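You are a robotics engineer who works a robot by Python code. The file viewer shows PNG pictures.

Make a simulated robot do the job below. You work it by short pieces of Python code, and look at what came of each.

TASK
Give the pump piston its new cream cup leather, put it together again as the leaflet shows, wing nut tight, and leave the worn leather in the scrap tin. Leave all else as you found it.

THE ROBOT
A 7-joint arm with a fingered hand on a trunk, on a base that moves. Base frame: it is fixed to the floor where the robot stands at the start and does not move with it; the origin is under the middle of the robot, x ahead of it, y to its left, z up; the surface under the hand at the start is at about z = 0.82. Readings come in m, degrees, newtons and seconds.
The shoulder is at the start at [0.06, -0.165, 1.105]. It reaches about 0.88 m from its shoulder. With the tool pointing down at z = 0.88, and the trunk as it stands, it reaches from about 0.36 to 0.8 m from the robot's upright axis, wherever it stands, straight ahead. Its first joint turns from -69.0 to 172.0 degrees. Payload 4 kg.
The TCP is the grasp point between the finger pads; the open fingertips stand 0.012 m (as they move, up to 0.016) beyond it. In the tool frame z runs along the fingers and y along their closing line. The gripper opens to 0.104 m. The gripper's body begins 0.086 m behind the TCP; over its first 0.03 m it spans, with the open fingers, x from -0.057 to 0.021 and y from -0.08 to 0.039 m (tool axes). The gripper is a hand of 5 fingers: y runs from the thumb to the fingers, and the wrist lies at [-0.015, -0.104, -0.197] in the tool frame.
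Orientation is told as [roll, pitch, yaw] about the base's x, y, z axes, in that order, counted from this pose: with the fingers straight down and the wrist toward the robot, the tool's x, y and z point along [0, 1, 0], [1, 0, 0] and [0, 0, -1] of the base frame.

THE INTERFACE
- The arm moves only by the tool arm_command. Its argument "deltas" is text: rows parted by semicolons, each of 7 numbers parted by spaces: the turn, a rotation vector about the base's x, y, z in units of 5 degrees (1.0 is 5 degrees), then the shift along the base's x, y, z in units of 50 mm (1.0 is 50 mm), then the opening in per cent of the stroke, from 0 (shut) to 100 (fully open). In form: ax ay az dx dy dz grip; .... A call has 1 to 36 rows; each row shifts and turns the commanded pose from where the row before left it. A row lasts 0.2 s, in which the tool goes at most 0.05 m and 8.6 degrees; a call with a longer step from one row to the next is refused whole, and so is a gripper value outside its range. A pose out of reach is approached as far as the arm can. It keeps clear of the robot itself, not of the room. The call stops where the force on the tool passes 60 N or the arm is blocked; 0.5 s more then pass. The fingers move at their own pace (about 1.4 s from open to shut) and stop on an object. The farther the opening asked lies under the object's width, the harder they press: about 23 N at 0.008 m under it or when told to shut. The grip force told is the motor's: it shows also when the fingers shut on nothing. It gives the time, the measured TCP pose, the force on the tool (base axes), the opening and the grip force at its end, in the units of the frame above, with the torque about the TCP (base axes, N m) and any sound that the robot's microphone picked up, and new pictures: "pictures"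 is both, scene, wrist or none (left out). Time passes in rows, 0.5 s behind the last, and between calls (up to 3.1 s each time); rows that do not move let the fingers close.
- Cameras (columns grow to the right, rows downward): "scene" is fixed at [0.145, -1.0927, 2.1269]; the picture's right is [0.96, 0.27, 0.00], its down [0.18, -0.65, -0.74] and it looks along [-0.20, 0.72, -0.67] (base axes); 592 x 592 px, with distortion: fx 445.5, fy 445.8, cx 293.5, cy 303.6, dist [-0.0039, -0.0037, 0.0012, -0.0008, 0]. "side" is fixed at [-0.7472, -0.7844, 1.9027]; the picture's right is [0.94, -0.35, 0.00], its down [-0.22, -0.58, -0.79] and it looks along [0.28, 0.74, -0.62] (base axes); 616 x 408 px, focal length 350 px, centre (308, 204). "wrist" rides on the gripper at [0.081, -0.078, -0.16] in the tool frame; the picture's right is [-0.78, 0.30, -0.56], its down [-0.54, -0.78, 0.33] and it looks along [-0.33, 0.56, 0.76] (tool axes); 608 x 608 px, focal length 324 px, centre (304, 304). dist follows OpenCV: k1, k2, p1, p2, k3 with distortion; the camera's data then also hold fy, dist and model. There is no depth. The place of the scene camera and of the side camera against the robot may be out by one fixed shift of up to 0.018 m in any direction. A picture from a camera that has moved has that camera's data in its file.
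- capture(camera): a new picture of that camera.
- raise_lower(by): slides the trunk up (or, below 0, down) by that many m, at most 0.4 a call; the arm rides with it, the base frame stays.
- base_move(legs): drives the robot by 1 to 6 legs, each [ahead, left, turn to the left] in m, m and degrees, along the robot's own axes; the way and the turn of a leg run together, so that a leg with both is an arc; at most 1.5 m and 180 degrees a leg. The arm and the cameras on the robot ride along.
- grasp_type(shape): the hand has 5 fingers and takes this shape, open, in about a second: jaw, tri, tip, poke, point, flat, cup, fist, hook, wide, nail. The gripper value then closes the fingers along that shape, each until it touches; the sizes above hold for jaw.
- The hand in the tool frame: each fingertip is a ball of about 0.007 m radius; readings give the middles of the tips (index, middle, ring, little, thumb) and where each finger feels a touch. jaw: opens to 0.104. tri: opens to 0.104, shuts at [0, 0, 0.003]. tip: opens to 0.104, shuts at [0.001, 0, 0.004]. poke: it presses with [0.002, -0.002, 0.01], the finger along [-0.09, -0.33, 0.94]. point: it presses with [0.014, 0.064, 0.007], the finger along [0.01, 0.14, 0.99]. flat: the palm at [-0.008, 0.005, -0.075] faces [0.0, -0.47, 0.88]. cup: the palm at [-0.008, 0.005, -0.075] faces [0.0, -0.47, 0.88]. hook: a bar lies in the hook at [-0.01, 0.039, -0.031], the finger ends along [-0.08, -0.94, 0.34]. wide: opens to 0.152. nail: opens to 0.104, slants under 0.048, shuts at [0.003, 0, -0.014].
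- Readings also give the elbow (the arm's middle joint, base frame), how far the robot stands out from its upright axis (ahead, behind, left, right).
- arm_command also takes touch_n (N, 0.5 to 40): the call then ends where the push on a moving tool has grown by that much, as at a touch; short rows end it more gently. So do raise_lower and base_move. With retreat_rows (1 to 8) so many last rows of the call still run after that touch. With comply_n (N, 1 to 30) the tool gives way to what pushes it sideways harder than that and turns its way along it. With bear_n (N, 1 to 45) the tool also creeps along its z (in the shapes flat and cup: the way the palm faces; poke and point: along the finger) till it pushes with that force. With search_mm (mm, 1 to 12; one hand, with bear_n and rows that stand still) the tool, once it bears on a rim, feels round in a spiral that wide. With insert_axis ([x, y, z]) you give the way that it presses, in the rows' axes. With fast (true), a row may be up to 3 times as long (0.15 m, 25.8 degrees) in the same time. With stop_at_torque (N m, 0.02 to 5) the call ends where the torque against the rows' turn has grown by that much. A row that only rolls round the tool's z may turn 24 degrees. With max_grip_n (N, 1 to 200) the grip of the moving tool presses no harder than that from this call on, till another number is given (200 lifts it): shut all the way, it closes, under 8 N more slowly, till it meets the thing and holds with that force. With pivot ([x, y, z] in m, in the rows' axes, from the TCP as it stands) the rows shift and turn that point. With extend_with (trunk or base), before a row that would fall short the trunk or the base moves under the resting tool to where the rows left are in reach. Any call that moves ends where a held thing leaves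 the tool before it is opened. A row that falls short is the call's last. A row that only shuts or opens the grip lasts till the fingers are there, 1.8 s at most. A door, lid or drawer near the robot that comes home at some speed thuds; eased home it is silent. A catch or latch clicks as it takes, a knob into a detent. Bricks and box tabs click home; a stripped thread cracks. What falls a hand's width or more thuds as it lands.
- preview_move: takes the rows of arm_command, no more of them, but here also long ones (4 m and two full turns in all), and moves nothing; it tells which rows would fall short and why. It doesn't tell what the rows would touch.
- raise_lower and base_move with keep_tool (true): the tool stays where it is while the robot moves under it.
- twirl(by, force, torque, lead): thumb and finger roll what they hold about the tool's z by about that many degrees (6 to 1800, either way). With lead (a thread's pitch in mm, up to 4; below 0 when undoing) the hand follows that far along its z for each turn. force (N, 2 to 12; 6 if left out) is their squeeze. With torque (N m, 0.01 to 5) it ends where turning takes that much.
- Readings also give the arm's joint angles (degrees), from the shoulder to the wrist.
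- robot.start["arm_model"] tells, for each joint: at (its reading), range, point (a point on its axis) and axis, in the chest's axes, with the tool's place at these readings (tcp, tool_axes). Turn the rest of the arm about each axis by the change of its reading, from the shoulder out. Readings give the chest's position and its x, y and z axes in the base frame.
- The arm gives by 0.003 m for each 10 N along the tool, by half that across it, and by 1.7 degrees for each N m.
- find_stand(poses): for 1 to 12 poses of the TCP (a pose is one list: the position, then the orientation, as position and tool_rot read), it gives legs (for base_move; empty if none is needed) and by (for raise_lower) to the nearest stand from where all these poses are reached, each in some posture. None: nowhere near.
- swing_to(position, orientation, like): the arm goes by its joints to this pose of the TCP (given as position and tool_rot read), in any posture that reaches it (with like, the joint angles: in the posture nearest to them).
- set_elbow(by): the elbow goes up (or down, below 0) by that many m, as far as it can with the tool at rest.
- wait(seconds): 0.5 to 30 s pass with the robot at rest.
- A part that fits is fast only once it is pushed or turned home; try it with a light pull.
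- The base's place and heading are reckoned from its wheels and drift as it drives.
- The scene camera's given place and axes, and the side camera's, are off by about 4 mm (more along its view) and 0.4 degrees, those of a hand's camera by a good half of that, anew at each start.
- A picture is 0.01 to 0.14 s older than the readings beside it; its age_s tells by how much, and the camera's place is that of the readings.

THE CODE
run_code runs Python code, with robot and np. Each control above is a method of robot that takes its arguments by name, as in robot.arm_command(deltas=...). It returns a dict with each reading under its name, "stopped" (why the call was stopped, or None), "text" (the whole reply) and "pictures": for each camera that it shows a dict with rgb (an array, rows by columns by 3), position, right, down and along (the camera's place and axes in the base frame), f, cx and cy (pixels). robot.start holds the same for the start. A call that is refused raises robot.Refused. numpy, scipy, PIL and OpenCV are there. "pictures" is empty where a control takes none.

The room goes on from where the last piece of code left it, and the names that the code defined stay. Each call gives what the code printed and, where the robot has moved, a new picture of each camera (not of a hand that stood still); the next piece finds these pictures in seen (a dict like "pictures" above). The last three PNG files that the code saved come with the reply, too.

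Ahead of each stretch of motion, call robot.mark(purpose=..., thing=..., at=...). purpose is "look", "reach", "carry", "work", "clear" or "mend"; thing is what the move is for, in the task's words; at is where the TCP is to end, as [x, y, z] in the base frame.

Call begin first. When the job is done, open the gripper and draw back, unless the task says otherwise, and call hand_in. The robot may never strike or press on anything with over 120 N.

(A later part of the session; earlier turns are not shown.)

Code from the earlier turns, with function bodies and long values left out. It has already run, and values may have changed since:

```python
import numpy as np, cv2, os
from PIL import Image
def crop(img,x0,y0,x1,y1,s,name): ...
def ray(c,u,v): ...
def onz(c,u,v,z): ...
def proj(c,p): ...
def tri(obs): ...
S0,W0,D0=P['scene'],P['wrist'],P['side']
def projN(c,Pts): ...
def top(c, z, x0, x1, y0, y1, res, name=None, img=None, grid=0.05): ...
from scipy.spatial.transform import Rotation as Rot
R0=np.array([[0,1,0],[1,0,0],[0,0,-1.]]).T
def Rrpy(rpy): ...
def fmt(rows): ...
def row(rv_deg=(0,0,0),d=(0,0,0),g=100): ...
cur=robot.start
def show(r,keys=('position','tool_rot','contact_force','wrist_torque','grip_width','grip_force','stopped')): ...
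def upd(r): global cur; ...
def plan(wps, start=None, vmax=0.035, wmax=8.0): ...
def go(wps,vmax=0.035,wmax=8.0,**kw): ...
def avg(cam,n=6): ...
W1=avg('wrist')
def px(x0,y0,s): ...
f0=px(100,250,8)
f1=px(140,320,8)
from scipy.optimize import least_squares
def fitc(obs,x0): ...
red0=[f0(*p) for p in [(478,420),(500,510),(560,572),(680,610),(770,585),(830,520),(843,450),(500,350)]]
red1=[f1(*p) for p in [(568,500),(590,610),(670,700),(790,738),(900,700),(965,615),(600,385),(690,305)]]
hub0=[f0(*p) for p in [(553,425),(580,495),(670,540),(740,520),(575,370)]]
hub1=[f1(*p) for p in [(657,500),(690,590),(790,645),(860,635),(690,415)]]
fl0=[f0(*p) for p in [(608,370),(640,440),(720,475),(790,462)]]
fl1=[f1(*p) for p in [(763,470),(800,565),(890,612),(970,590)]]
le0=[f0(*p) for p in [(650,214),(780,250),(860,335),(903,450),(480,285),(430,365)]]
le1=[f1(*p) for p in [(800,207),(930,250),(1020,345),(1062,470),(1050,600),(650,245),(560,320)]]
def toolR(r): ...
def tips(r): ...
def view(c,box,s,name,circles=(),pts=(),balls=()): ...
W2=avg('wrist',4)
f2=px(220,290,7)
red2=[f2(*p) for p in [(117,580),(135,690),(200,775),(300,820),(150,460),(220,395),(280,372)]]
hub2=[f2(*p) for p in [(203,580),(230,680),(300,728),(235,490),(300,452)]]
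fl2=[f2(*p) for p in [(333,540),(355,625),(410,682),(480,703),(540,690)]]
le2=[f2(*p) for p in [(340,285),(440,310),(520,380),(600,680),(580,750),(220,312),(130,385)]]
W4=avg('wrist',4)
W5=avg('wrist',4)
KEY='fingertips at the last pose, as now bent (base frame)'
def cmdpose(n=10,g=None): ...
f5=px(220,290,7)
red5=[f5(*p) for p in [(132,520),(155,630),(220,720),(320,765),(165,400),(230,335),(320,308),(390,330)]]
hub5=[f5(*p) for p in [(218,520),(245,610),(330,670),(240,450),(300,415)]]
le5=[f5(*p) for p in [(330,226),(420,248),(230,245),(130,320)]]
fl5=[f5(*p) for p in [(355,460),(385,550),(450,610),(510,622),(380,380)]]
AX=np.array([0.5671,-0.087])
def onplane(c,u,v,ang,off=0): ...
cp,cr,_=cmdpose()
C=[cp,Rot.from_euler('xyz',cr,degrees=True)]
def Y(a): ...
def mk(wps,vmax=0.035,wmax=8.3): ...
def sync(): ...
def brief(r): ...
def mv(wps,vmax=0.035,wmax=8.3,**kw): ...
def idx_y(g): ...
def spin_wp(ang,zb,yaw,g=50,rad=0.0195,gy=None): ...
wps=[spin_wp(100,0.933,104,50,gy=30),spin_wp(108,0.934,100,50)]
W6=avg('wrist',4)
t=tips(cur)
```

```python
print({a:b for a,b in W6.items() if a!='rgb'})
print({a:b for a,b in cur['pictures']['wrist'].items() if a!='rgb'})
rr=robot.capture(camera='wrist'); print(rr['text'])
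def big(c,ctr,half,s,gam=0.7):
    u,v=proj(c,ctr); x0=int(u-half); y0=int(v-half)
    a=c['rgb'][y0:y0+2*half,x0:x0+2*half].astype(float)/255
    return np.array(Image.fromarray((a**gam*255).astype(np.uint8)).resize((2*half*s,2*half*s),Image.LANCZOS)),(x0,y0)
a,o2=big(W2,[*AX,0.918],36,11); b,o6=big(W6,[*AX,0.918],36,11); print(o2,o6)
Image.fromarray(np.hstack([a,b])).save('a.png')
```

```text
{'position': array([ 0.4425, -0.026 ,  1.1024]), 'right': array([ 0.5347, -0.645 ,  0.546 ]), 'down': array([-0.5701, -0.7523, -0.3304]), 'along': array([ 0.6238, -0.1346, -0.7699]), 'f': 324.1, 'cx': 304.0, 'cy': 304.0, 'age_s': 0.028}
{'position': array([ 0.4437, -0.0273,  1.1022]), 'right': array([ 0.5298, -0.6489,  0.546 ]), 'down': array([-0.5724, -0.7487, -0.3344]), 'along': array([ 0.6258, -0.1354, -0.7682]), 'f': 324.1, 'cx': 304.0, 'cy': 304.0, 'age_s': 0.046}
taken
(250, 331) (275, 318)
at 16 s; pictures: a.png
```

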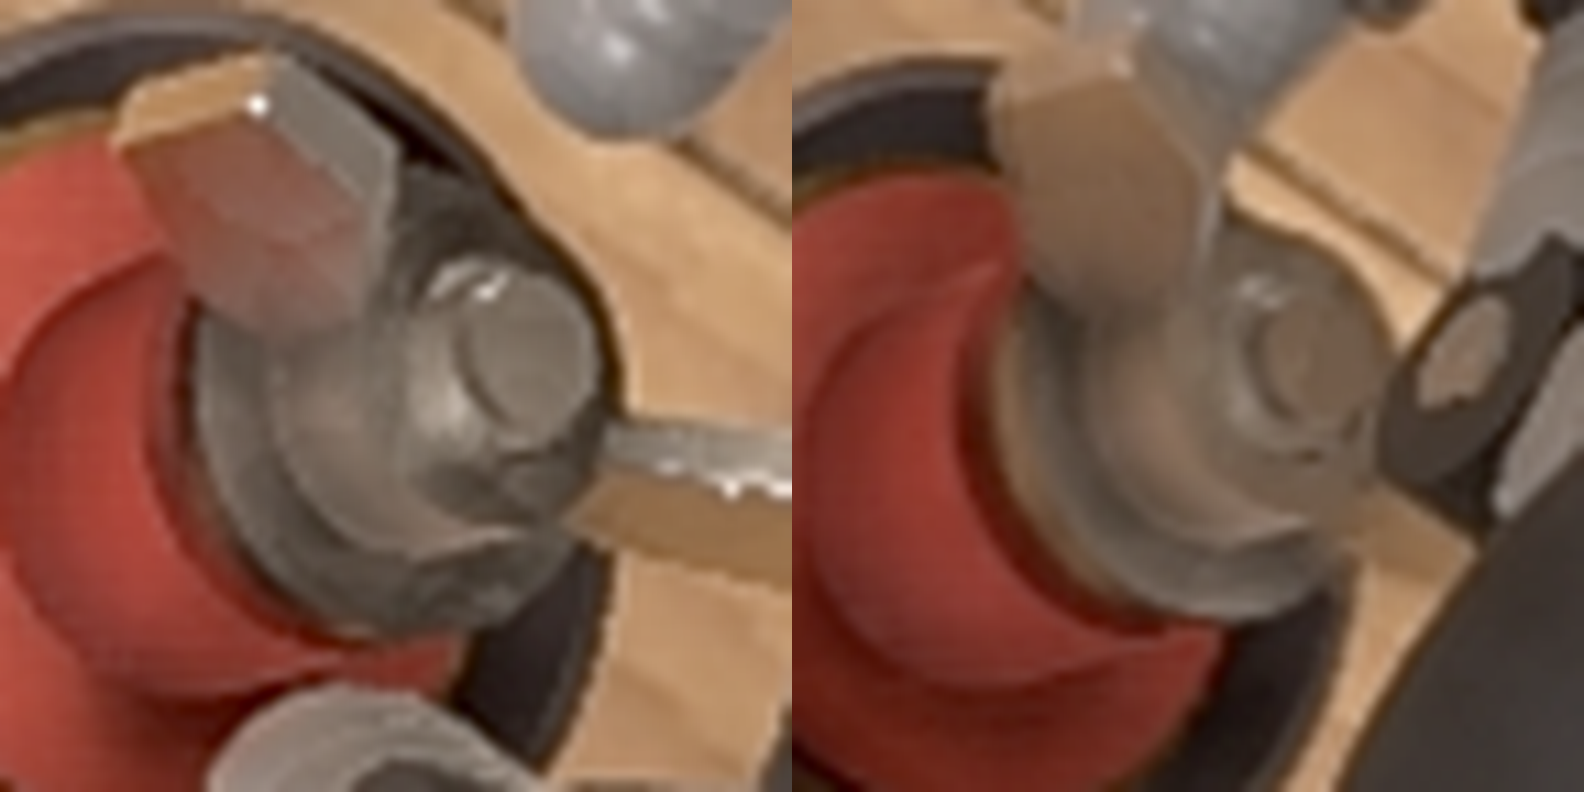

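```python
W6=avg('wrist',6)
print({a:b for a,b in W6.items() if a!='rgb'})
a,o2=big(W2,[*AX,0.918],36,11); b,o6=big(W6,[*AX,0.918],36,11); print(o2,o6)
Image.fromarray(np.hstack([a,b])).save('a.png')
view(W6,(240,290,360,410),9,'b.png',circles=[(*AX,0.921,0.013),(*AX,0.893,0.0225),(*AX,0.932,0.008),(*AX,0.933,0.004),(*AX,0.898,0.0295)])
```

```text
{'position': array([ 0.4425, -0.026 ,  1.1024]), 'right': array([ 0.5347, -0.645 ,  0.546 ]), 'down': array([-0.5701, -0.7523, -0.3304]), 'along': array([ 0.6238, -0.1346, -0.7699]), 'f': 324.1, 'cx': 304.0, 'cy': 304.0, 'age_s': 0.028}
(250, 331) (275, 318)
at 16 s; pictures: a.png, b.png
```

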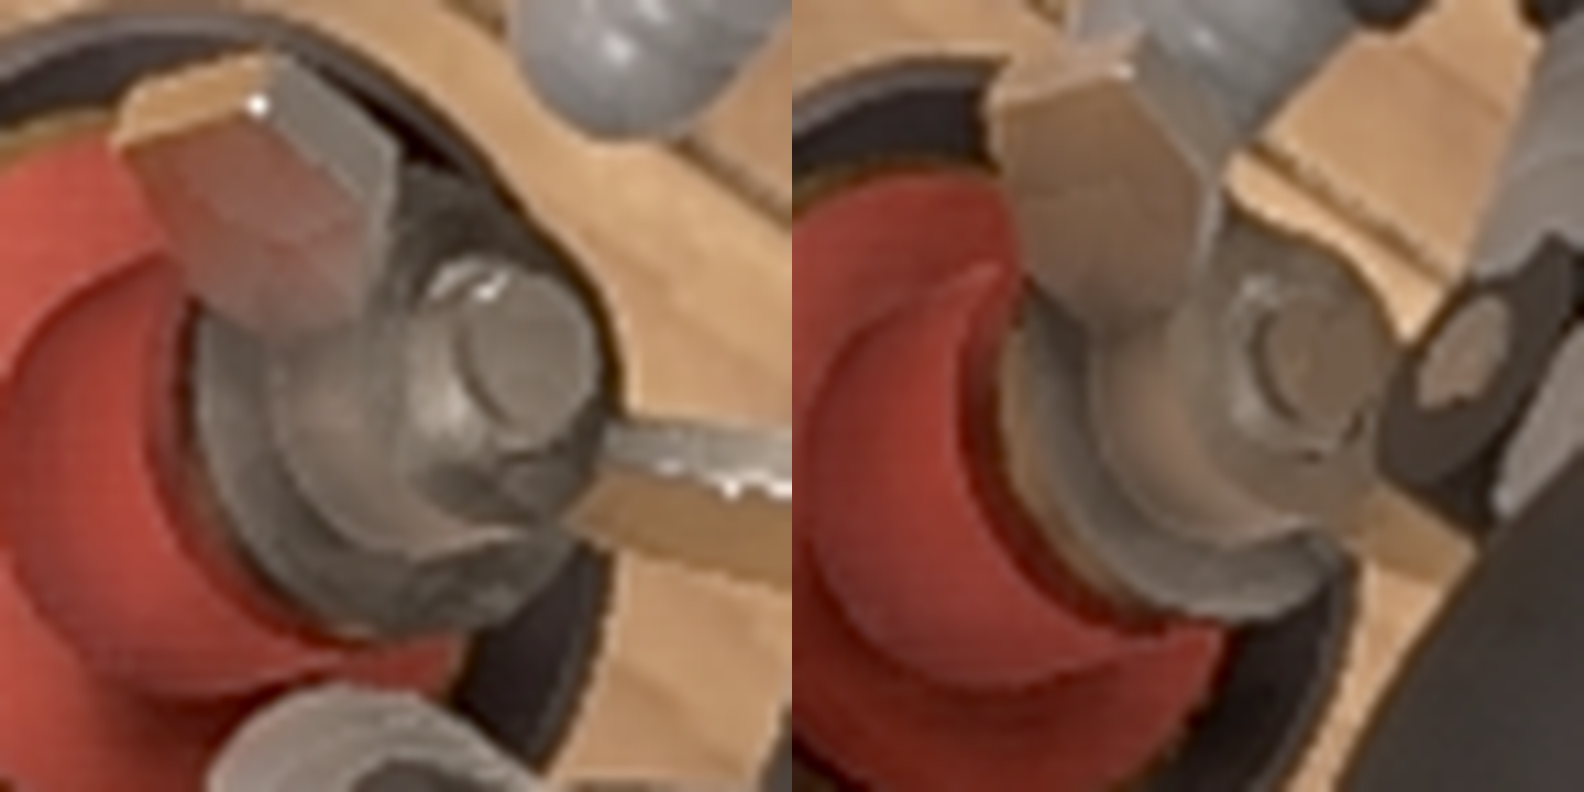

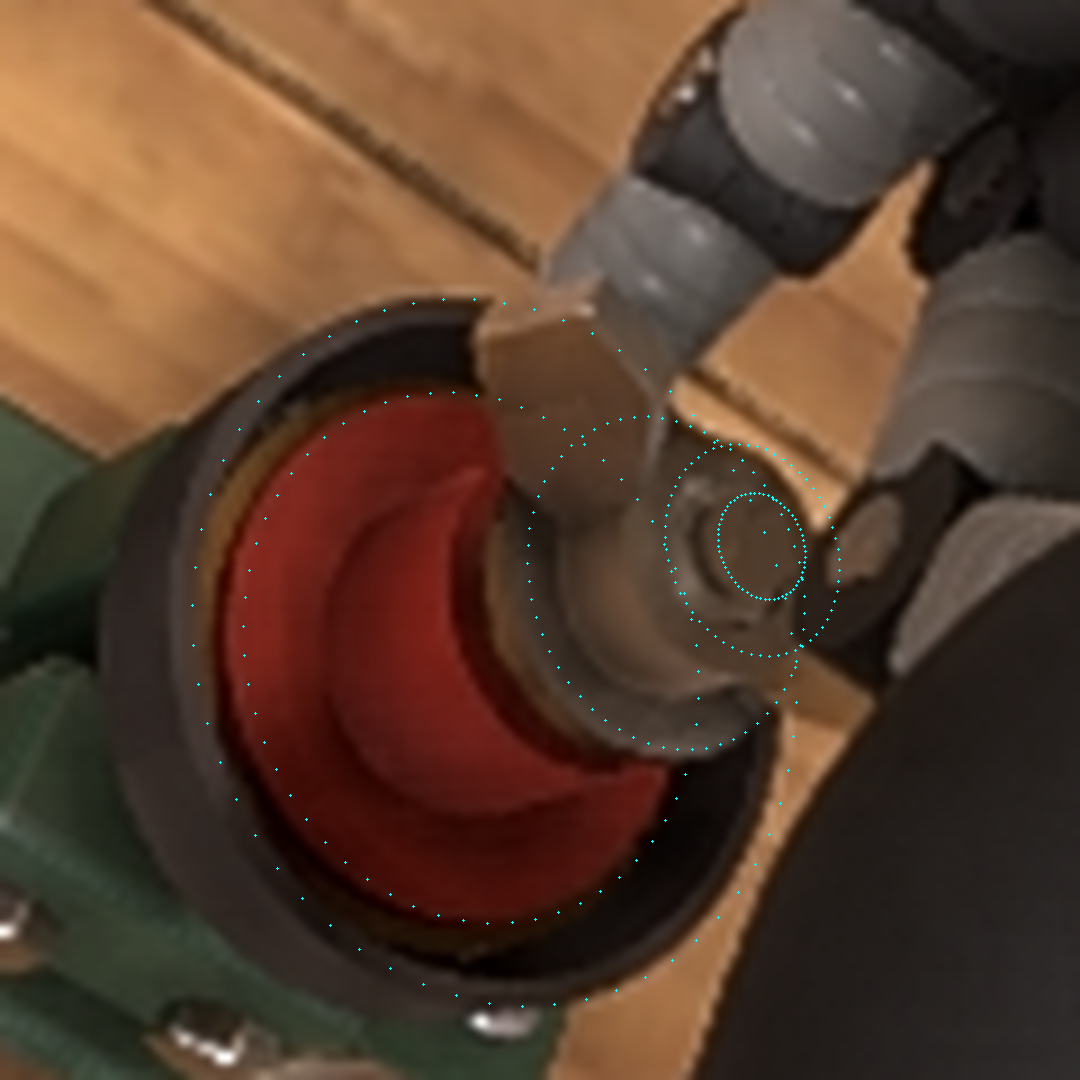

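```python
def fixcam(c,uv,Pw):
    c=dict(c); o,d=ray(c,*uv); v=np.array(Pw)-o; c['position']=o+(v-(v@d)*d); return c
def oncyl(c,u,v,rad):
    o,d=ray(c,u,v); q=o[:2]-AX; A=d[:2]@d[:2]; B=2*q@d[:2]; Cc=q@q-rad**2; disc=B*B-4*A*Cc
    if disc<0: return None
    out=[]
    for s in (-1,1):
        p=o+d*(-B+s*np.sqrt(disc))/(2*A); out.append((round(float(np.degrees(np.arctan2(p[1]-AX[1],p[0]-AX[0]))),1),round(float(p[2]),4)))
    return out
g2=px(250,331,11); g6=px(275,318,11)
ROD=[*AX,0.9335]
c2=fixcam(W2,g2(532,360),ROD); c6=fixcam(W6,g6(1332-792,360),ROD)
print(c2['position']-W2['position'],c6['position']-W6['position'])
print('corner',oncyl(c2,*g2(258,103),0.0239),oncyl(c6,*g6(1122-792,68),0.0239))
print('corner2',oncyl(c2,*g2(115,148),0.0256),oncyl(c6,*g6(992-792,108),0.0256))
print('corner3',oncyl(c2,*g2(382,205),0.0158),oncyl(c6,*g6(1205-792,178),0.0158))
print('flange',[oncyl(c2,*g2(*p),0.013)[0] for p in [(195,400),(225,515),(290,595)]],[oncyl(c6,*g6(p[0]-792,p[1]),0.013)[0] for p in [(1002,400),(1035,510),(1100,585)]])
print('redtop',[oncyl(c2,*g2(*p),0.014)[0] for p in [(145,420),(185,540),(260,630)]],[oncyl(c6,*g6(p[0]-792,p[1]),0.014)[0] for p in [(955,420),(1000,530),(1080,610)]])
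```

```text
[ 0.00090172 -0.00050731  0.00072397] [ 0.00044961 -0.00028847  0.00043307]
corner [(108.4, 0.9424), (36.0, 0.8981)] [(98.6, 0.9416), (47.2, 0.9151)]
corner2 [(108.7, 0.9296), (37.3, 0.8783)] [(99.1, 0.9298), (48.1, 0.8993)]
corner3 [(113.9, 0.9429), (22.1, 0.9088)] [(102.9, 0.9406), (35.9, 0.9187)]
flange [(134.3, 0.9189), (163.4, 0.9189), (-170.7, 0.9189)] [(132.4, 0.9164), (164.0, 0.9168), (-168.3, 0.9171)]
redtop [(136.0, 0.9147), (165.1, 0.9154), (-166.5, 0.9148)] [(134.4, 0.9123), (165.0, 0.9138), (-165.9, 0.9147)]
at 16 s; pictures: none, as the robot has not moved
```

```python
from scipy.sparse import lil_matrix
HM=np.zeros((608,608),np.uint8)
cv2.fillPoly(HM,[np.array([(235,500),(235,380),(280,340),(290,270),(375,232),(430,232),(608,335),(608,608),(480,608),(470,545),(400,450),(330,475)])],255)
sift=cv2.SIFT_create(contrastThreshold=0.012,edgeThreshold=12)
def feats(c):
    g=cv2.cvtColor(c['rgb'],cv2.COLOR_RGB2GRAY); g=cv2.resize(g,None,fx=2,fy=2,interpolation=cv2.INTER_CUBIC)
    m=255-cv2.resize(HM,None,fx=2,fy=2,interpolation=cv2.INTER_NEAREST)
    u,v=proj(c,[*AX,0.925]); cv2.circle(m,(int(2*u),int(2*v)),95,0,-1)
    k,d=sift.detectAndCompute(g,m)
    return np.array([((p.pt[0]+0.5)/2-0.5-0.125,(p.pt[1]+0.5)/2-0.5-0.125) for p in k]),d
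def Rcam(c):
    M=np.array([c['right'],c['down'],c['along']]).T; U,_,Vt=np.linalg.svd(M); return U@Vt
def match(ca,fa,cb,fb,tol=3.5):
    m=cv2.BFMatcher().knnMatch(fa[1],fb[1],k=2); out=[]
    for a,b in m:
        if a.distance<0.72*b.distance:
            p,e=tri([(ca,*fa[0][a.queryIdx]),(cb,*fb[0][a.trainIdx])])
            if max(np.abs(e[0]).max(),np.abs(e[1]).max())<tol and (p-ca['position'])@ca['along']>0.05 and p[2]>-0.3: out.append((a.queryIdx,a.trainIdx))
    return out
def BA(cams,extra=(),sp=0.0006,sr=0.2,maxn=500):
    F=[feats(c) for c in cams]; par={}
    def find(x):
        while par.setdefault(x,x)!=x: x=par[x]
        return x
    for i in range(len(cams)):
        for j in range(i+1,len(cams)):
            for a,b in match(cams[i],F[i],cams[j],F[j]): par[find((i,a))]=find((j,b))
    T={}
    for x in list(par): T.setdefault(find(x),[]).append(x)
    tr=[]
    for t in T.values():
        if len(set(i for i,_ in t))==len(t) and len(t)>=2:
            ob=[(i,*F[i][0][a]) for i,a in t]; p,e=tri([(cams[i],u,v) for i,u,v in ob])
            if np.abs(e).max()<4 and np.linalg.norm(p-cams[0]['position'])<2.5: tr.append((p,ob))
    tr.sort(key=lambda t:-len(t[1])); tr=tr[:maxn]
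    for ob in extra: tr.append((tri([(cams[i],u,v) for i,u,v in ob])[0],ob))
    n=len(cams); ci=np.array([i for _,ob in tr for i,_,_ in ob]); pi=np.array([k for k,(_,ob) in enumerate(tr) for _ in ob]); uv=np.array([(u,v) for _,ob in tr for _,u,v in ob])
    Rc=np.array([Rcam(c) for c in cams]); Pc=np.array([c['position'] for c in cams]); arm=np.array([-0.0,0.03,0.19])
    def un(x):
        d=x[:6*n].reshape(n,6); he=x[6*n:6*n+6]
        dR=Rot.from_rotvec(d[:,3:]).as_matrix(); tcp=Pc+Rc@arm
        R=dR@Rc; Pn=tcp+d[:,:3]-R@arm
        return R@Rot.from_rotvec(he[3:]).as_matrix(),Pn+R@he[:3],x[6*n+6:].reshape(-1,3),d,he
    def res(x):
        R,Pn,X,d,he=un(x); q=np.einsum('nji,nj->ni',R[ci],X[pi]-Pn[ci])
        e=(np.stack([304+324.1*q[:,0]/q[:,2],304+324.1*q[:,1]/q[:,2]],1)-0.5*HALF-uv)/0.35
        e=e/np.sqrt(np.sqrt(1+(e**2).sum(1,keepdims=True)/2))
        return np.concatenate([e.ravel(),(d/np.array([sp]*3+[np.radians(sr)]*3)).ravel(),he/np.array([0.002]*3+[np.radians(0.25)]*3)])
    x0=np.concatenate([np.zeros(6*n+6),np.array([p for p,_ in tr]).ravel()])
    from scipy.sparse import csr_matrix
    from scipy.sparse.linalg import spsolve
    from scipy.optimize._numdiff import approx_derivative,group_columns
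    J=lil_matrix((2*len(ci)+6*n+6,len(x0)))
    for k,(i,j) in enumerate(zip(ci,pi)):
        J[2*k:2*k+2,6*i:6*i+6]=1; J[2*k:2*k+2,6*n:6*n+6]=1; J[2*k:2*k+2,6*n+6+3*j:6*n+9+3*j]=1
    for k in range(6*n+6): J[2*len(ci)+k,k]=1
    J=csr_matrix(J); gr=group_columns(J); x=x0; lam=1.0
    import scipy.sparse as sps
    f=res(x)
    for it in range(25):
        Jm=approx_derivative(res,x,method='2-point',abs_step=1e-7,sparsity=(J,gr)); H=(Jm.T@Jm).tocsc(); gq=Jm.T@f
        for t in range(8):
            dx=spsolve(H+lam*sps.eye(len(x),format='csc')*100,-gq); f2=res(x+dx)
            if f2@f2<f@f: x=x+dx; f=f2; lam/=3; break
            lam*=10
    R,Pn,X,d,he=un(x); out=[]
    for i,c in enumerate(cams):
        c=dict(c); c['position']=Pn[i]; c['right'],c['down'],c['along']=R[i].T; c['cx']=c['cy']=304-0.5*HALF; out.append(c)
    print('tracks',len(tr),'per cam',np.bincount(ci),'median px',np.median(np.abs(f[:2*len(ci)]))*0.35)
    print('dpos mm',(d[:,:3]*1000).round(1).tolist(),'drot',np.degrees(d[:,3:]).round(2).tolist(),'handeye',(he[:3]*1000).round(1),np.degrees(he[3:]).round(2))
    return out,X,he
HALF=1
import time; t0=time.time()
B,X,he=BA([W0,W1,W2,W4,W5,W6]); print(time.time()-t0)
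print(np.histogram(X[:,2],bins=np.arange(0.80,0.85,0.002)))
B0,B1,B2,B4,B5,B6=B
print('rod',tri([(B0,*f0(757,325)),(B1,*f1(965,440)),(B2,*g2(532,360)),(B5,*f5(572,445))]))
print('red disc',fitc([(B0,red0),(B1,red1),(B2,red2),(B5,red5)],[0.565,-0.088,0.9,0.024]))
print('flange',fitc([(B0,fl0),(B1,fl1),(B2,fl2),(B5,fl5)],[0.565,-0.088,0.92,0.014]))
print('leather rim',fitc([(B0,le0),(B1,le1),(B2,le2),(B5,le5)],[0.565,-0.088,0.9,0.03]))
```

```text
tracks 500 per cam [489 437 470 434  48 432] median px 0.08634045452149884
dpos mm [[-0.8, 0.7, 0.0], [-0.5, 0.8, 0.7], [0.4, -0.8, -0.6], [0.3, 0.2, 0.9], [-0.2, 0.1, -0.7], [0.9, -1.0, -0.4]] drot [[0.05, 0.06, 0.07], [0.02, 0.09, 0.04], [0.07, 0.0, -0.11], [0.03, 0.01, 0.07], [0.02, 0.06, 0.04], [0.04, 0.0, 0.08]] handeye [2.1 0.1 1.1] [ 0.24 -0.38 -0.01]
36.9379448890686
(array([ 0,  1,  1,  0,  0,  1,  0,  0,  1, 16, 54, 81, 14,  3,  6,  3,  4,
        4,  5,  3,  1,  3,  2,  2]), array([0.8  , 0.802, 0.804, 0.806, 0.808, 0.81 , 0.812, 0.814, 0.816,
       0.818, 0.82 , 0.822, 0.824, 0.826, 0.828, 0.83 , 0.832, 0.834,
       0.836, 0.838, 0.84 , 0.842, 0.844, 0.846, 0.848]))
rod (array([ 0.56729669, -0.08672615,  0.93431631]), [array([0.2, 0.2]), array([ 0.4, -0.1]), array([ 0.1, -1. ]), array([-1. , -0.5])])
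red disc (array([ 0.5671, -0.0866,  0.8952,  0.0222]), np.float64(0.29))
flange (array([ 0.5666, -0.0864,  0.9229,  0.0138]), np.float64(0.5))
leather rim (array([ 0.5668, -0.0864,  0.9004,  0.029 ]), np.float64(0.45))
at 16 s; pictures: none, as the robot has not moved
```

```python
AX=np.array([0.567,-0.0865])
def onaxis(c,u,v):
    o,d=ray(c,u,v); t=-((o[:2]-AX)@d[:2])/(d[:2]@d[:2]); p=o+t*d; return round(p[2],4),round(np.linalg.norm(p[:2]-AX),4)
c2,c6=B2,B6
print('top',onaxis(c2,*g2(532,360)),onaxis(c6,*g6(1332-792,360)))
print('corner',oncyl(c2,*g2(258,103),0.0239)[0],oncyl(c6,*g6(1122-792,68),0.0239)[0])
print('corner2',oncyl(c2,*g2(115,148),0.0256)[0],oncyl(c6,*g6(992-792,108),0.0256)[0])
print('corner3',oncyl(c2,*g2(382,205),0.0158)[0],oncyl(c6,*g6(1205-792,178),0.0158)[0])
print('flange',[oncyl(c2,*g2(*p),0.013)[0] for p in [(195,400),(225,515),(290,595)]],[oncyl(c6,*g6(p[0]-792,p[1]),0.013)[0] for p in [(1002,400),(1035,510),(1100,585)]])
print('redtop',[oncyl(c2,*g2(*p),0.014)[0] for p in [(145,420),(185,540),(260,630)]],[oncyl(c6,*g6(p[0]-792,p[1]),0.014)[0] for p in [(955,420),(1000,530),(1080,610)]])
def sideview(c,z0=0.87,z1=0.96,w=0.04,res=0.00012,gam=0.7):
    # picture projected on the vertical plane through the axis that faces the camera
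    n=(c['position'][:2]-AX); n/=np.linalg.norm(n); e=np.array([-n[1],n[0]])
    zs=np.arange(z1,z0,-res); ws=np.arange(-w,w,res); Z,Wd=np.meshgrid(zs,ws,indexing='ij')
    u,v=projN(c,np.stack([AX[0]+Wd*e[0],AX[1]+Wd*e[1],Z],-1))
    o=cv2.remap(((c['rgb']/255.)**gam*255).astype(np.uint8),u.astype(np.float32),v.astype(np.float32),cv2.INTER_LANCZOS4)
    for z in np.arange(z0,z1,0.005):
        r=int((z1-z)/res); cv2.line(o,(0,r),(25,r),(0,255,255),1); cv2.putText(o,'%.3f'%z,(28,r+4),0,0.4,(0,255,255),1); cv2.circle(o,(len(ws)//2,r),1,(0,255,255),-1)
    return o
Image.fromarray(np.hstack([sideview(B2),sideview(B6)])).save('a.png')
```

```text
top (np.float64(0.9344), np.float64(0.0006)) (np.float64(0.9357), np.float64(0.0005))
corner (112.1, 0.9454) (103.9, 0.9463)
corner2 (112.1, 0.9329) (103.9, 0.9349)
corner3 (118.0, 0.9451) (108.2, 0.9444)
flange [(137.3, 0.9206), (165.8, 0.92), (-168.1, 0.9196)] [(135.3, 0.9196), (166.1, 0.9196), (-166.2, 0.9194)]
redtop [(138.7, 0.9164), (167.3, 0.9166), (-164.1, 0.9155)] [(137.1, 0.9156), (166.9, 0.9166), (-164.1, 0.9171)]
at 16 s; pictures: a.png
```

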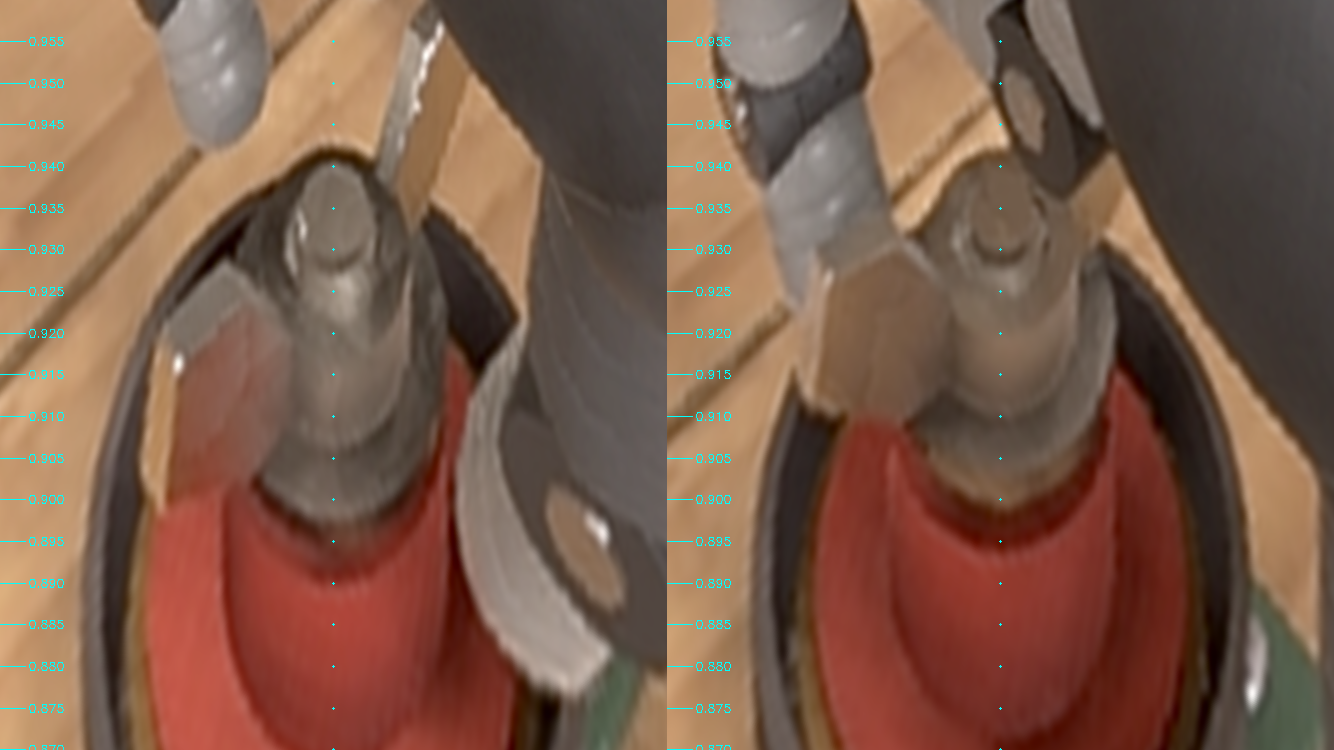

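```python
AXT=AX.copy()
ang=437.5; zb=0.935
def spin(turns,dz,step=30,yaw=18,rad=0.0195,**kw):
    global ang,zb
    n=int(round(abs(turns)*360/step))
    wps=[spin_wp(ang+turns*360*k/n,zb+dz*k/n,yaw,50,rad) for k in range(1,n+1)]
    ang+=turns*360; zb+=dz
    robot.mark(purpose='work',thing='wing nut',at=[float(x) for x in wps[-1][0]])
    return mv(wps,**kw)
r=spin(2,0.002)
```

```text
time: 21.1 | position: [0.5412, -0.0781, 0.9406] | tool_rot: [0.2, 0.7, 18.2] | contact_force: [2.5, -0.3, 0.0] | wrist_torque: [0.0, 0.0, -0.03] | grip_width: 0.0572 | grip_force: 0.1 | fingertips: [[-0.0009, 0.0373, 0.0035], [-0.0092, -0.0031, -0.0472], [-0.0252, -0.0069, -0.0555], [-0.0366, -0.009, -0.062], [-0.0001, -0.0342, 0.0027]] | touch: [[0.0022, 0.0321, 0.0033], -, -, -, -]
at 21 s; pictures: scene, wrist, side
```

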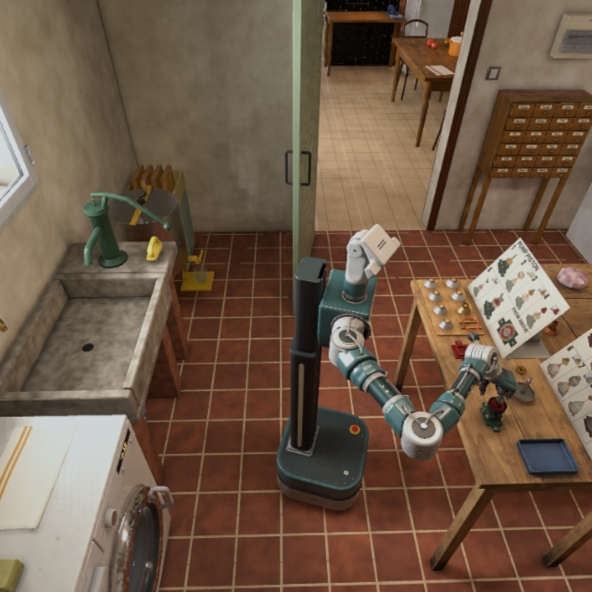

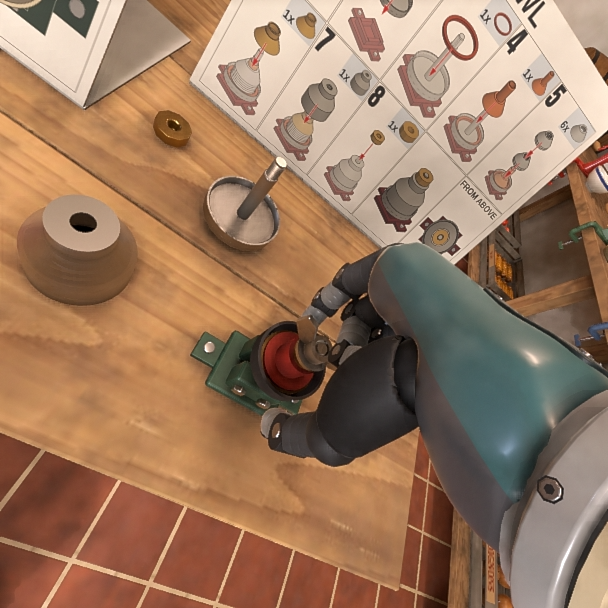

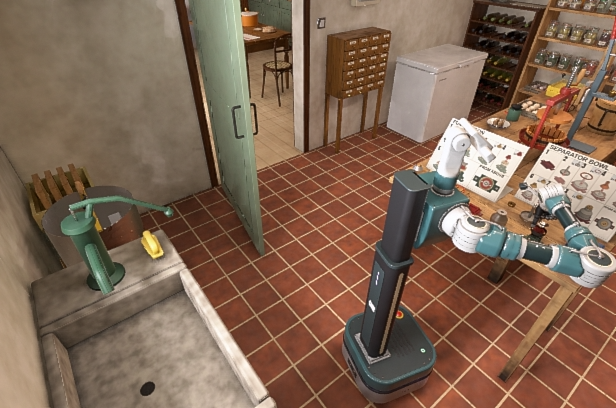

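```python
W7=avg('wrist',5)
def he_apply(c):
    R=Rcam(c); c=dict(c); c['position']=c['position']+R@he[:3]; R=R@Rot.from_rotvec(he[3:]).as_matrix(); c['right'],c['down'],c['along']=R.T; c['cx']=c['cy']=303.5; return c
# map of static points for later pose fixes
MAP=[]
def addmap(ca,cb):
    fa,fb=feats(ca),feats(cb)
    for a,b in match(ca,fa,cb,fb,0.6):
        p,e=tri([(ca,*fa[0][a]),(cb,*fb[0][b])]); MAP.append((p,fa[1][a]))
def planemap(c,zt=0.8225):
    f=feats(c); out=[]
    for uv,d in zip(*f):
        o,dd=ray(c,*uv)
        if dd[2]<-0.2: out.append((onz(c,*uv,zt),d))
    return out
for a,b in [(B2,B0),(B6,B0),(B4,B0),(B1,B0),(B5,B1),(B5,B2),(B5,B0)]: addmap(a,b)
MAP+=planemap(B5)+planemap(B2)+planemap(B0)+planemap(B6)
def fix(c,verbose=True,sp=0.0008,sr=0.2):
    c=he_apply(c); f=feats(c); Pm=np.array([m[0] for m in MAP]); Dm=np.array([m[1] for m in MAP])
    u,v=projN(c,Pm); UV=np.stack([u,v],1); pr=[]
    from scipy.spatial import cKDTree
    T=cKDTree(UV)
    for uv,d in zip(*f):
        idx=T.query_ball_point(uv,4.5)
        if idx:
            ds=np.linalg.norm(Dm[idx]-d,axis=1); k=np.argmin(ds)
            if ds[k]<230: pr.append((Pm[idx[k]],uv))
    if len(pr)<12: print('few',len(pr)); return c
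    Xp=np.array([p for p,_ in pr]); U=np.array([u for _,u in pr]); R=Rcam(c); arm=np.array([0,0.03,0.19]); tcp=c['position']+R@arm
    def un(x):
        Rn=Rot.from_rotvec(x[3:]).as_matrix()@R; return Rn,tcp+x[:3]-Rn@arm
    def res(x,s):
        Rn,Pn=un(x); q=(Xp-Pn)@Rn; e=(303.5+324.1*q[:,:2]/q[:,2:]-U)/s
        e=e/np.sqrt(1+(e**2).sum(1,keepdims=True)/3)
        return np.concatenate([e.ravel(),x[:3]/sp,x[3:]/np.radians(sr)])
    x=np.zeros(6)
    for s in (2,1,0.5): x=least_squares(res,x,args=(s,),x_scale=0.001).x
    Rn,Pn=un(x); q=(Xp-Pn)@Rn; e=np.linalg.norm(303.5+324.1*q[:,:2]/q[:,2:]-U,axis=1)
    if verbose: print('fix: n',len(pr),'inl',(e<0.7).sum(),'dpos',(x[:3]*1000).round(1),'drot',np.degrees(x[3:]).round(2))
    c['position']=Pn; c['right'],c['down'],c['along']=Rn.T; c['dpos']=x[:3]; return c
B7=fix(W7)
Image.fromarray(np.hstack([sideview(B6),sideview(B7)])).save('a.png')
```

```text
fix: n 4951 inl 2123 dpos [-0.5 -0.7  0.1] drot [0.07 0.07 0.01]
at 22 s; pictures: a.png
```

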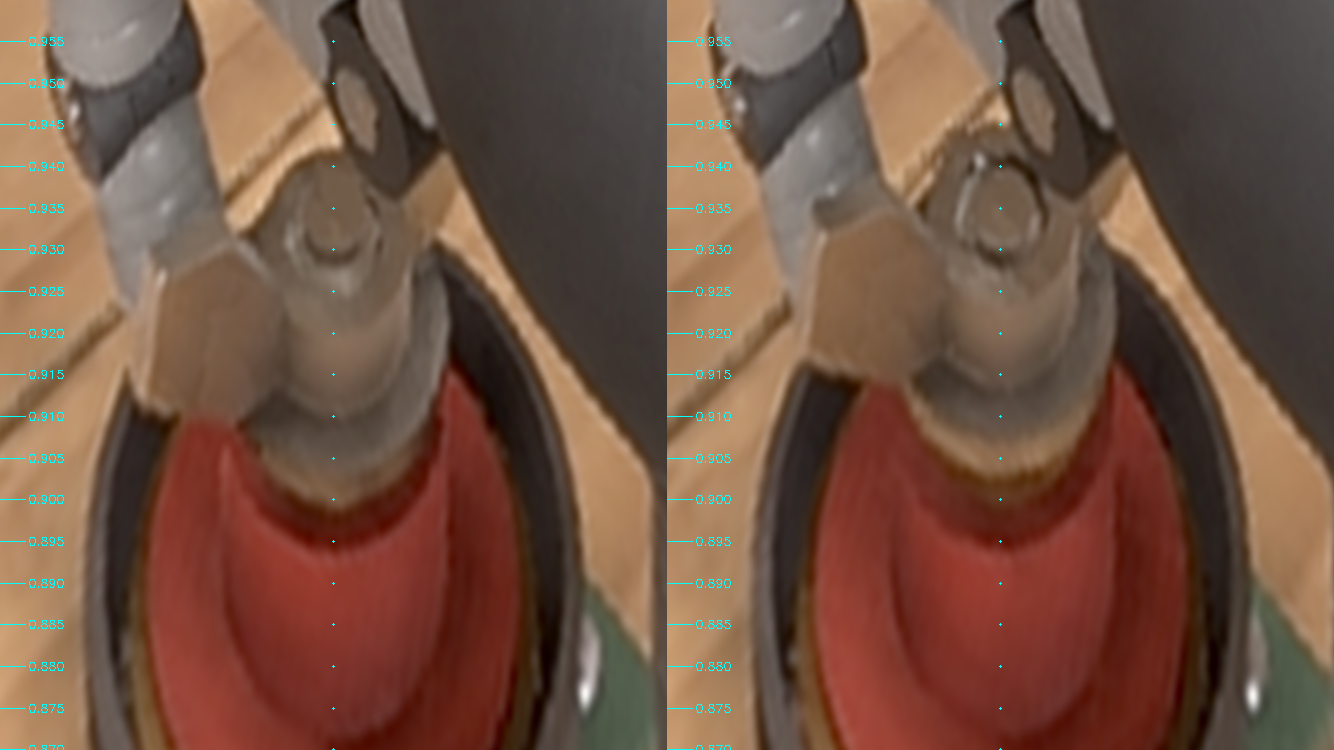

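```python
r=spin(3,0.0065)
```

```text
time: 29.1 | position: [0.5412, -0.0781, 0.9479] | tool_rot: [0.3, 0.6, 18.3] | contact_force: [0.2, 0.2, -0.5] | wrist_torque: [0.01, -0.03, 0.01] | grip_width: 0.0521 | grip_force: 0.0 | fingertips: [[-0.0003, 0.0331, 0.0046], [-0.0092, -0.0031, -0.0472], [-0.0252, -0.0069, -0.0555], [-0.0366, -0.009, -0.062], [-0.0001, -0.0342, 0.0027]]
at 29 s; pictures: scene, wrist, side
```

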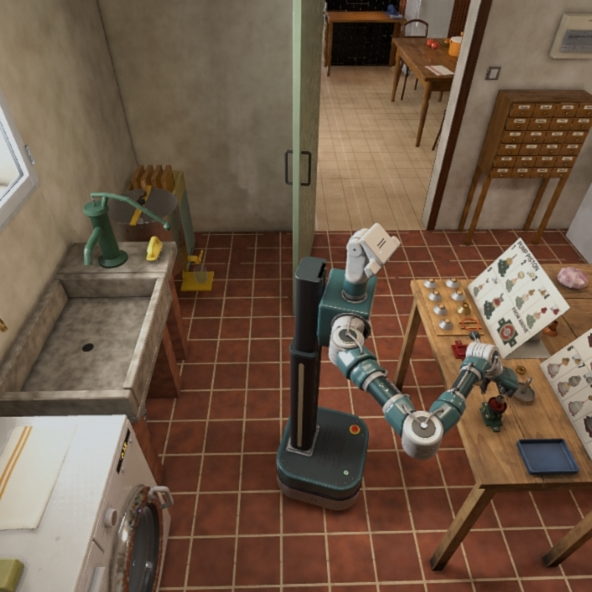

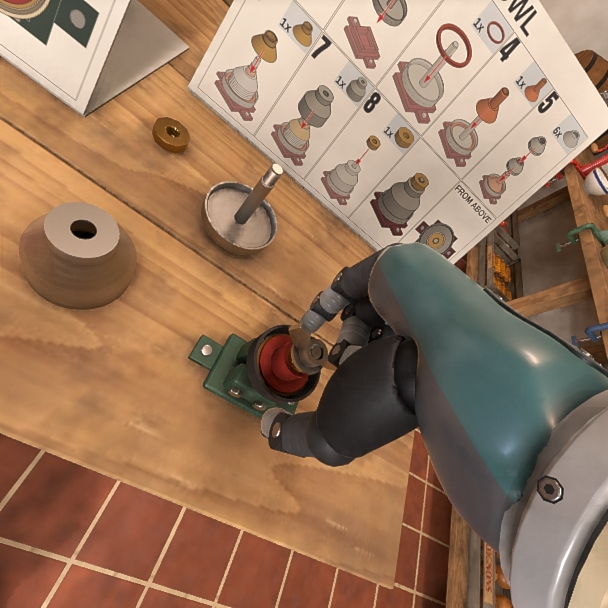

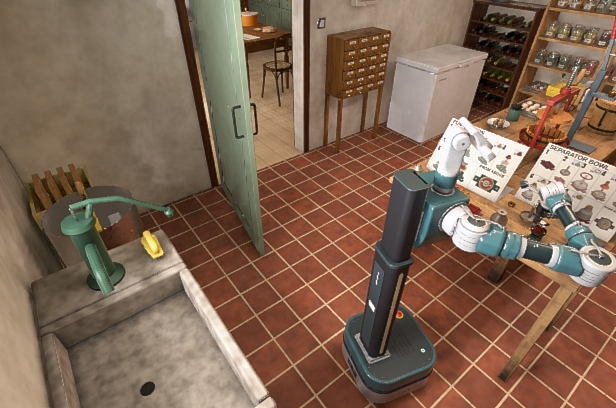

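```python
W8=avg('wrist',5); B8=fix(W8)
Image.fromarray(np.hstack([sideview(B7),sideview(B8)])).save('a.png')
```

```text
fix: n 4379 inl 1359 dpos [-0.4  1.3 -0.6] drot [ 0.15 -0.15  0.19]
at 29 s; pictures: a.png
```

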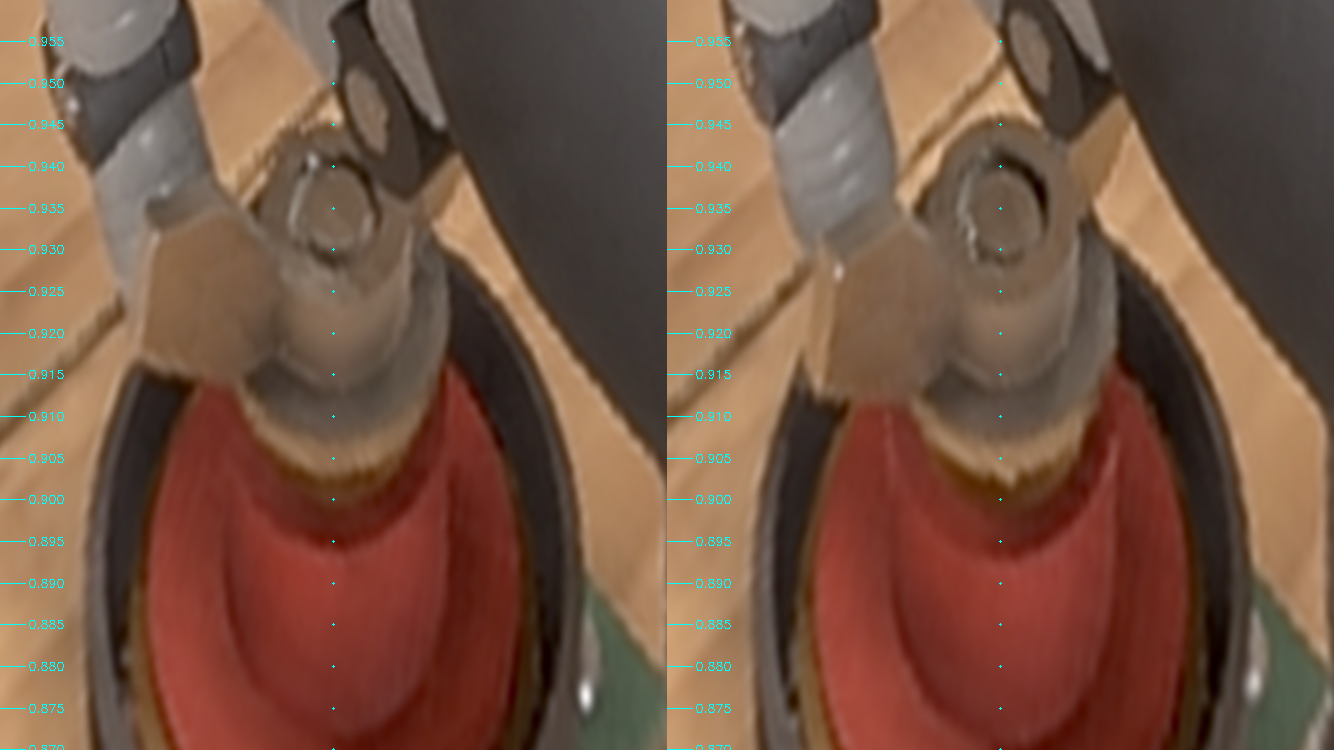

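```python
top(B0,0.8225,0.42,0.86,-0.36,0.14,0.0005,'a.png',None,0.05)
top(B1,0.8225,0.42,0.86,-0.36,0.14,0.0005,'b.png',None,0.05)
a,o8=big(B8,[*AX,0.93],36,14); Image.fromarray(a).save('c.png'); print(o8)
```

```text
(276, 316)
at 29 s; pictures: a.png, b.png, c.png
```

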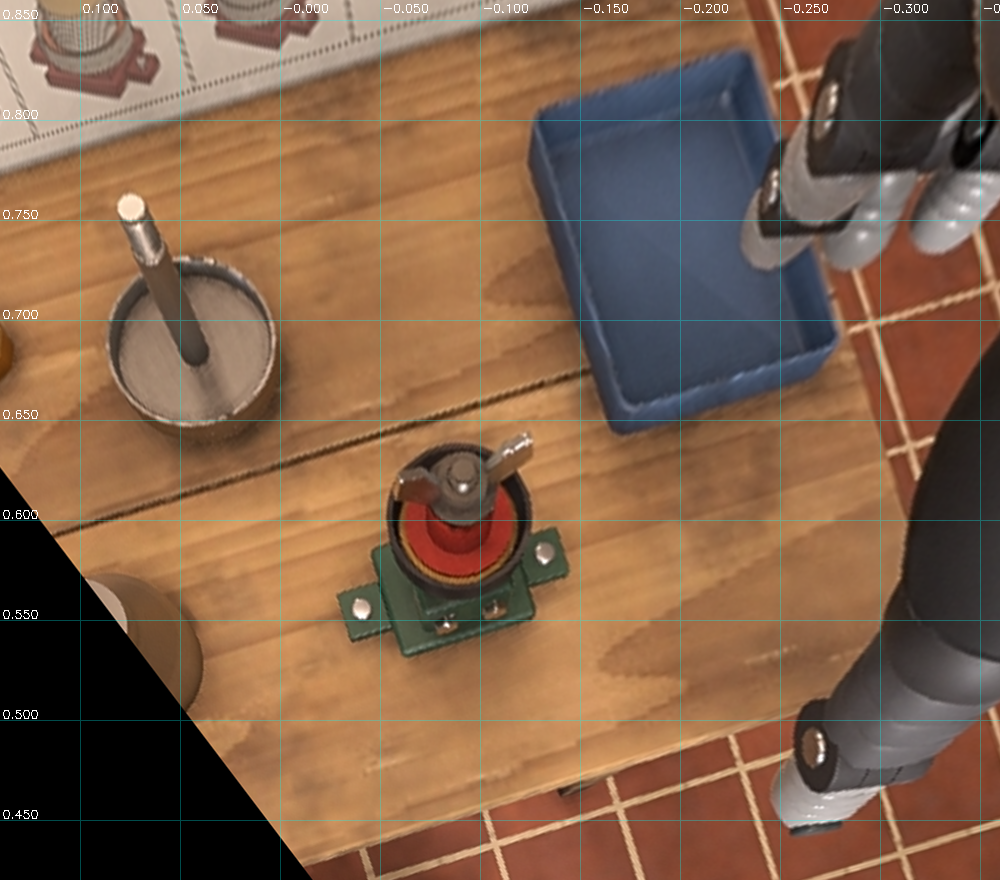

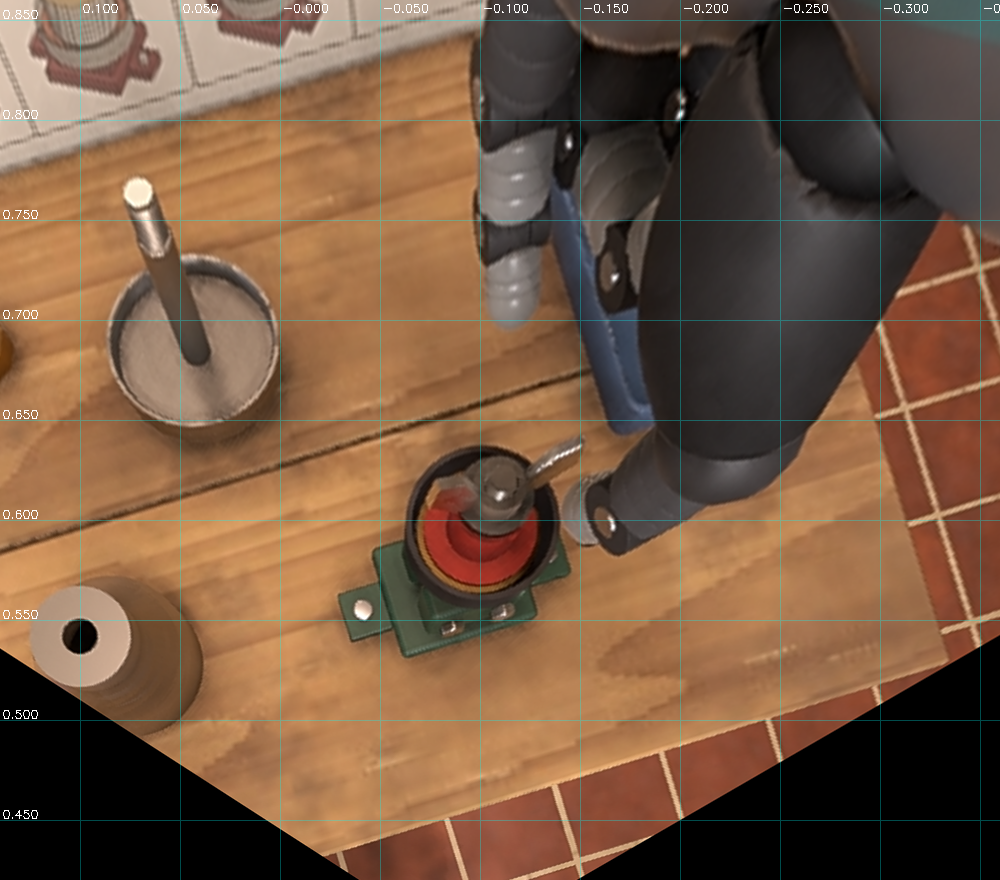

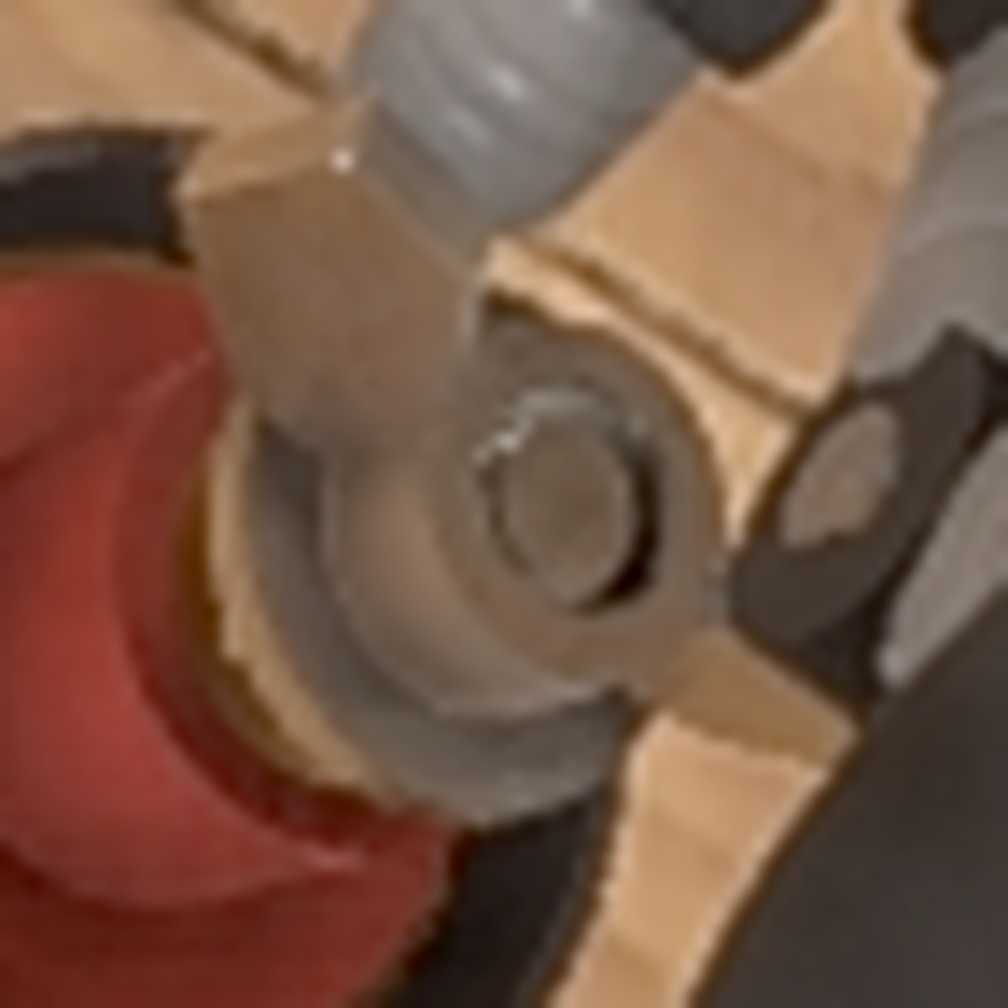

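```python
g8=px(276,316,14)
print(oncyl(B8,*g8(343,158),0.0239)[0],oncyl(B8,*g8(183,200),0.0256)[0],onaxis(B8,*g8(580,510)))
robot.mark(purpose='reach',thing='wing nut',at=[*AX,0.936])
r=mv([([C[0][0]+0.002,C[0][1]-0.002,0.968],18,50),([*AX,0.975],18,60)])
r=upd(robot.grasp_type(shape='tri')); brief(r); print(sync())
```

```text
(108.9, 0.9498) (107.8, 0.9384) (np.float64(0.9353), np.float64(0.0009))
time: 30.0 | position: [0.5684, -0.0872, 0.9773] | tool_rot: [0.5, 0.9, 18.4] | contact_force: [-0.3, -1.1, 0.3] | wrist_torque: [0.02, 0.05, -0.01] | grip_width: 0.0625 | grip_force: 0.1 | fingertips: [[-0.0003, 0.0381, 0.0039], [-0.0092, -0.0031, -0.0472], [-0.0252, -0.0069, -0.0555], [-0.0366, -0.009, -0.062], [0.0005, -0.0384, 0.0027]]
time: 30.9 | position: [0.5682, -0.0872, 0.9773] | tool_rot: [0.4, 0.7, 18.3] | contact_force: [-1.4, -0.2, -0.2] | wrist_torque: [0.0, 0.01, 0.01] | grip_width: 0.0947 | grip_force: 0.0 | fingertips: [[0.0084, 0.0577, 0.0024], [-0.009, 0.0519, 0.0046], [-0.0252, -0.0069, -0.0555], [-0.0366, -0.009, -0.062], [0.0002, -0.059, 0.0017]]
(array([ 0.5687, -0.0867,  0.976 ]), array([-0.2, -0.3, 18.6]))
at 34 s; pictures: scene, wrist, side
```

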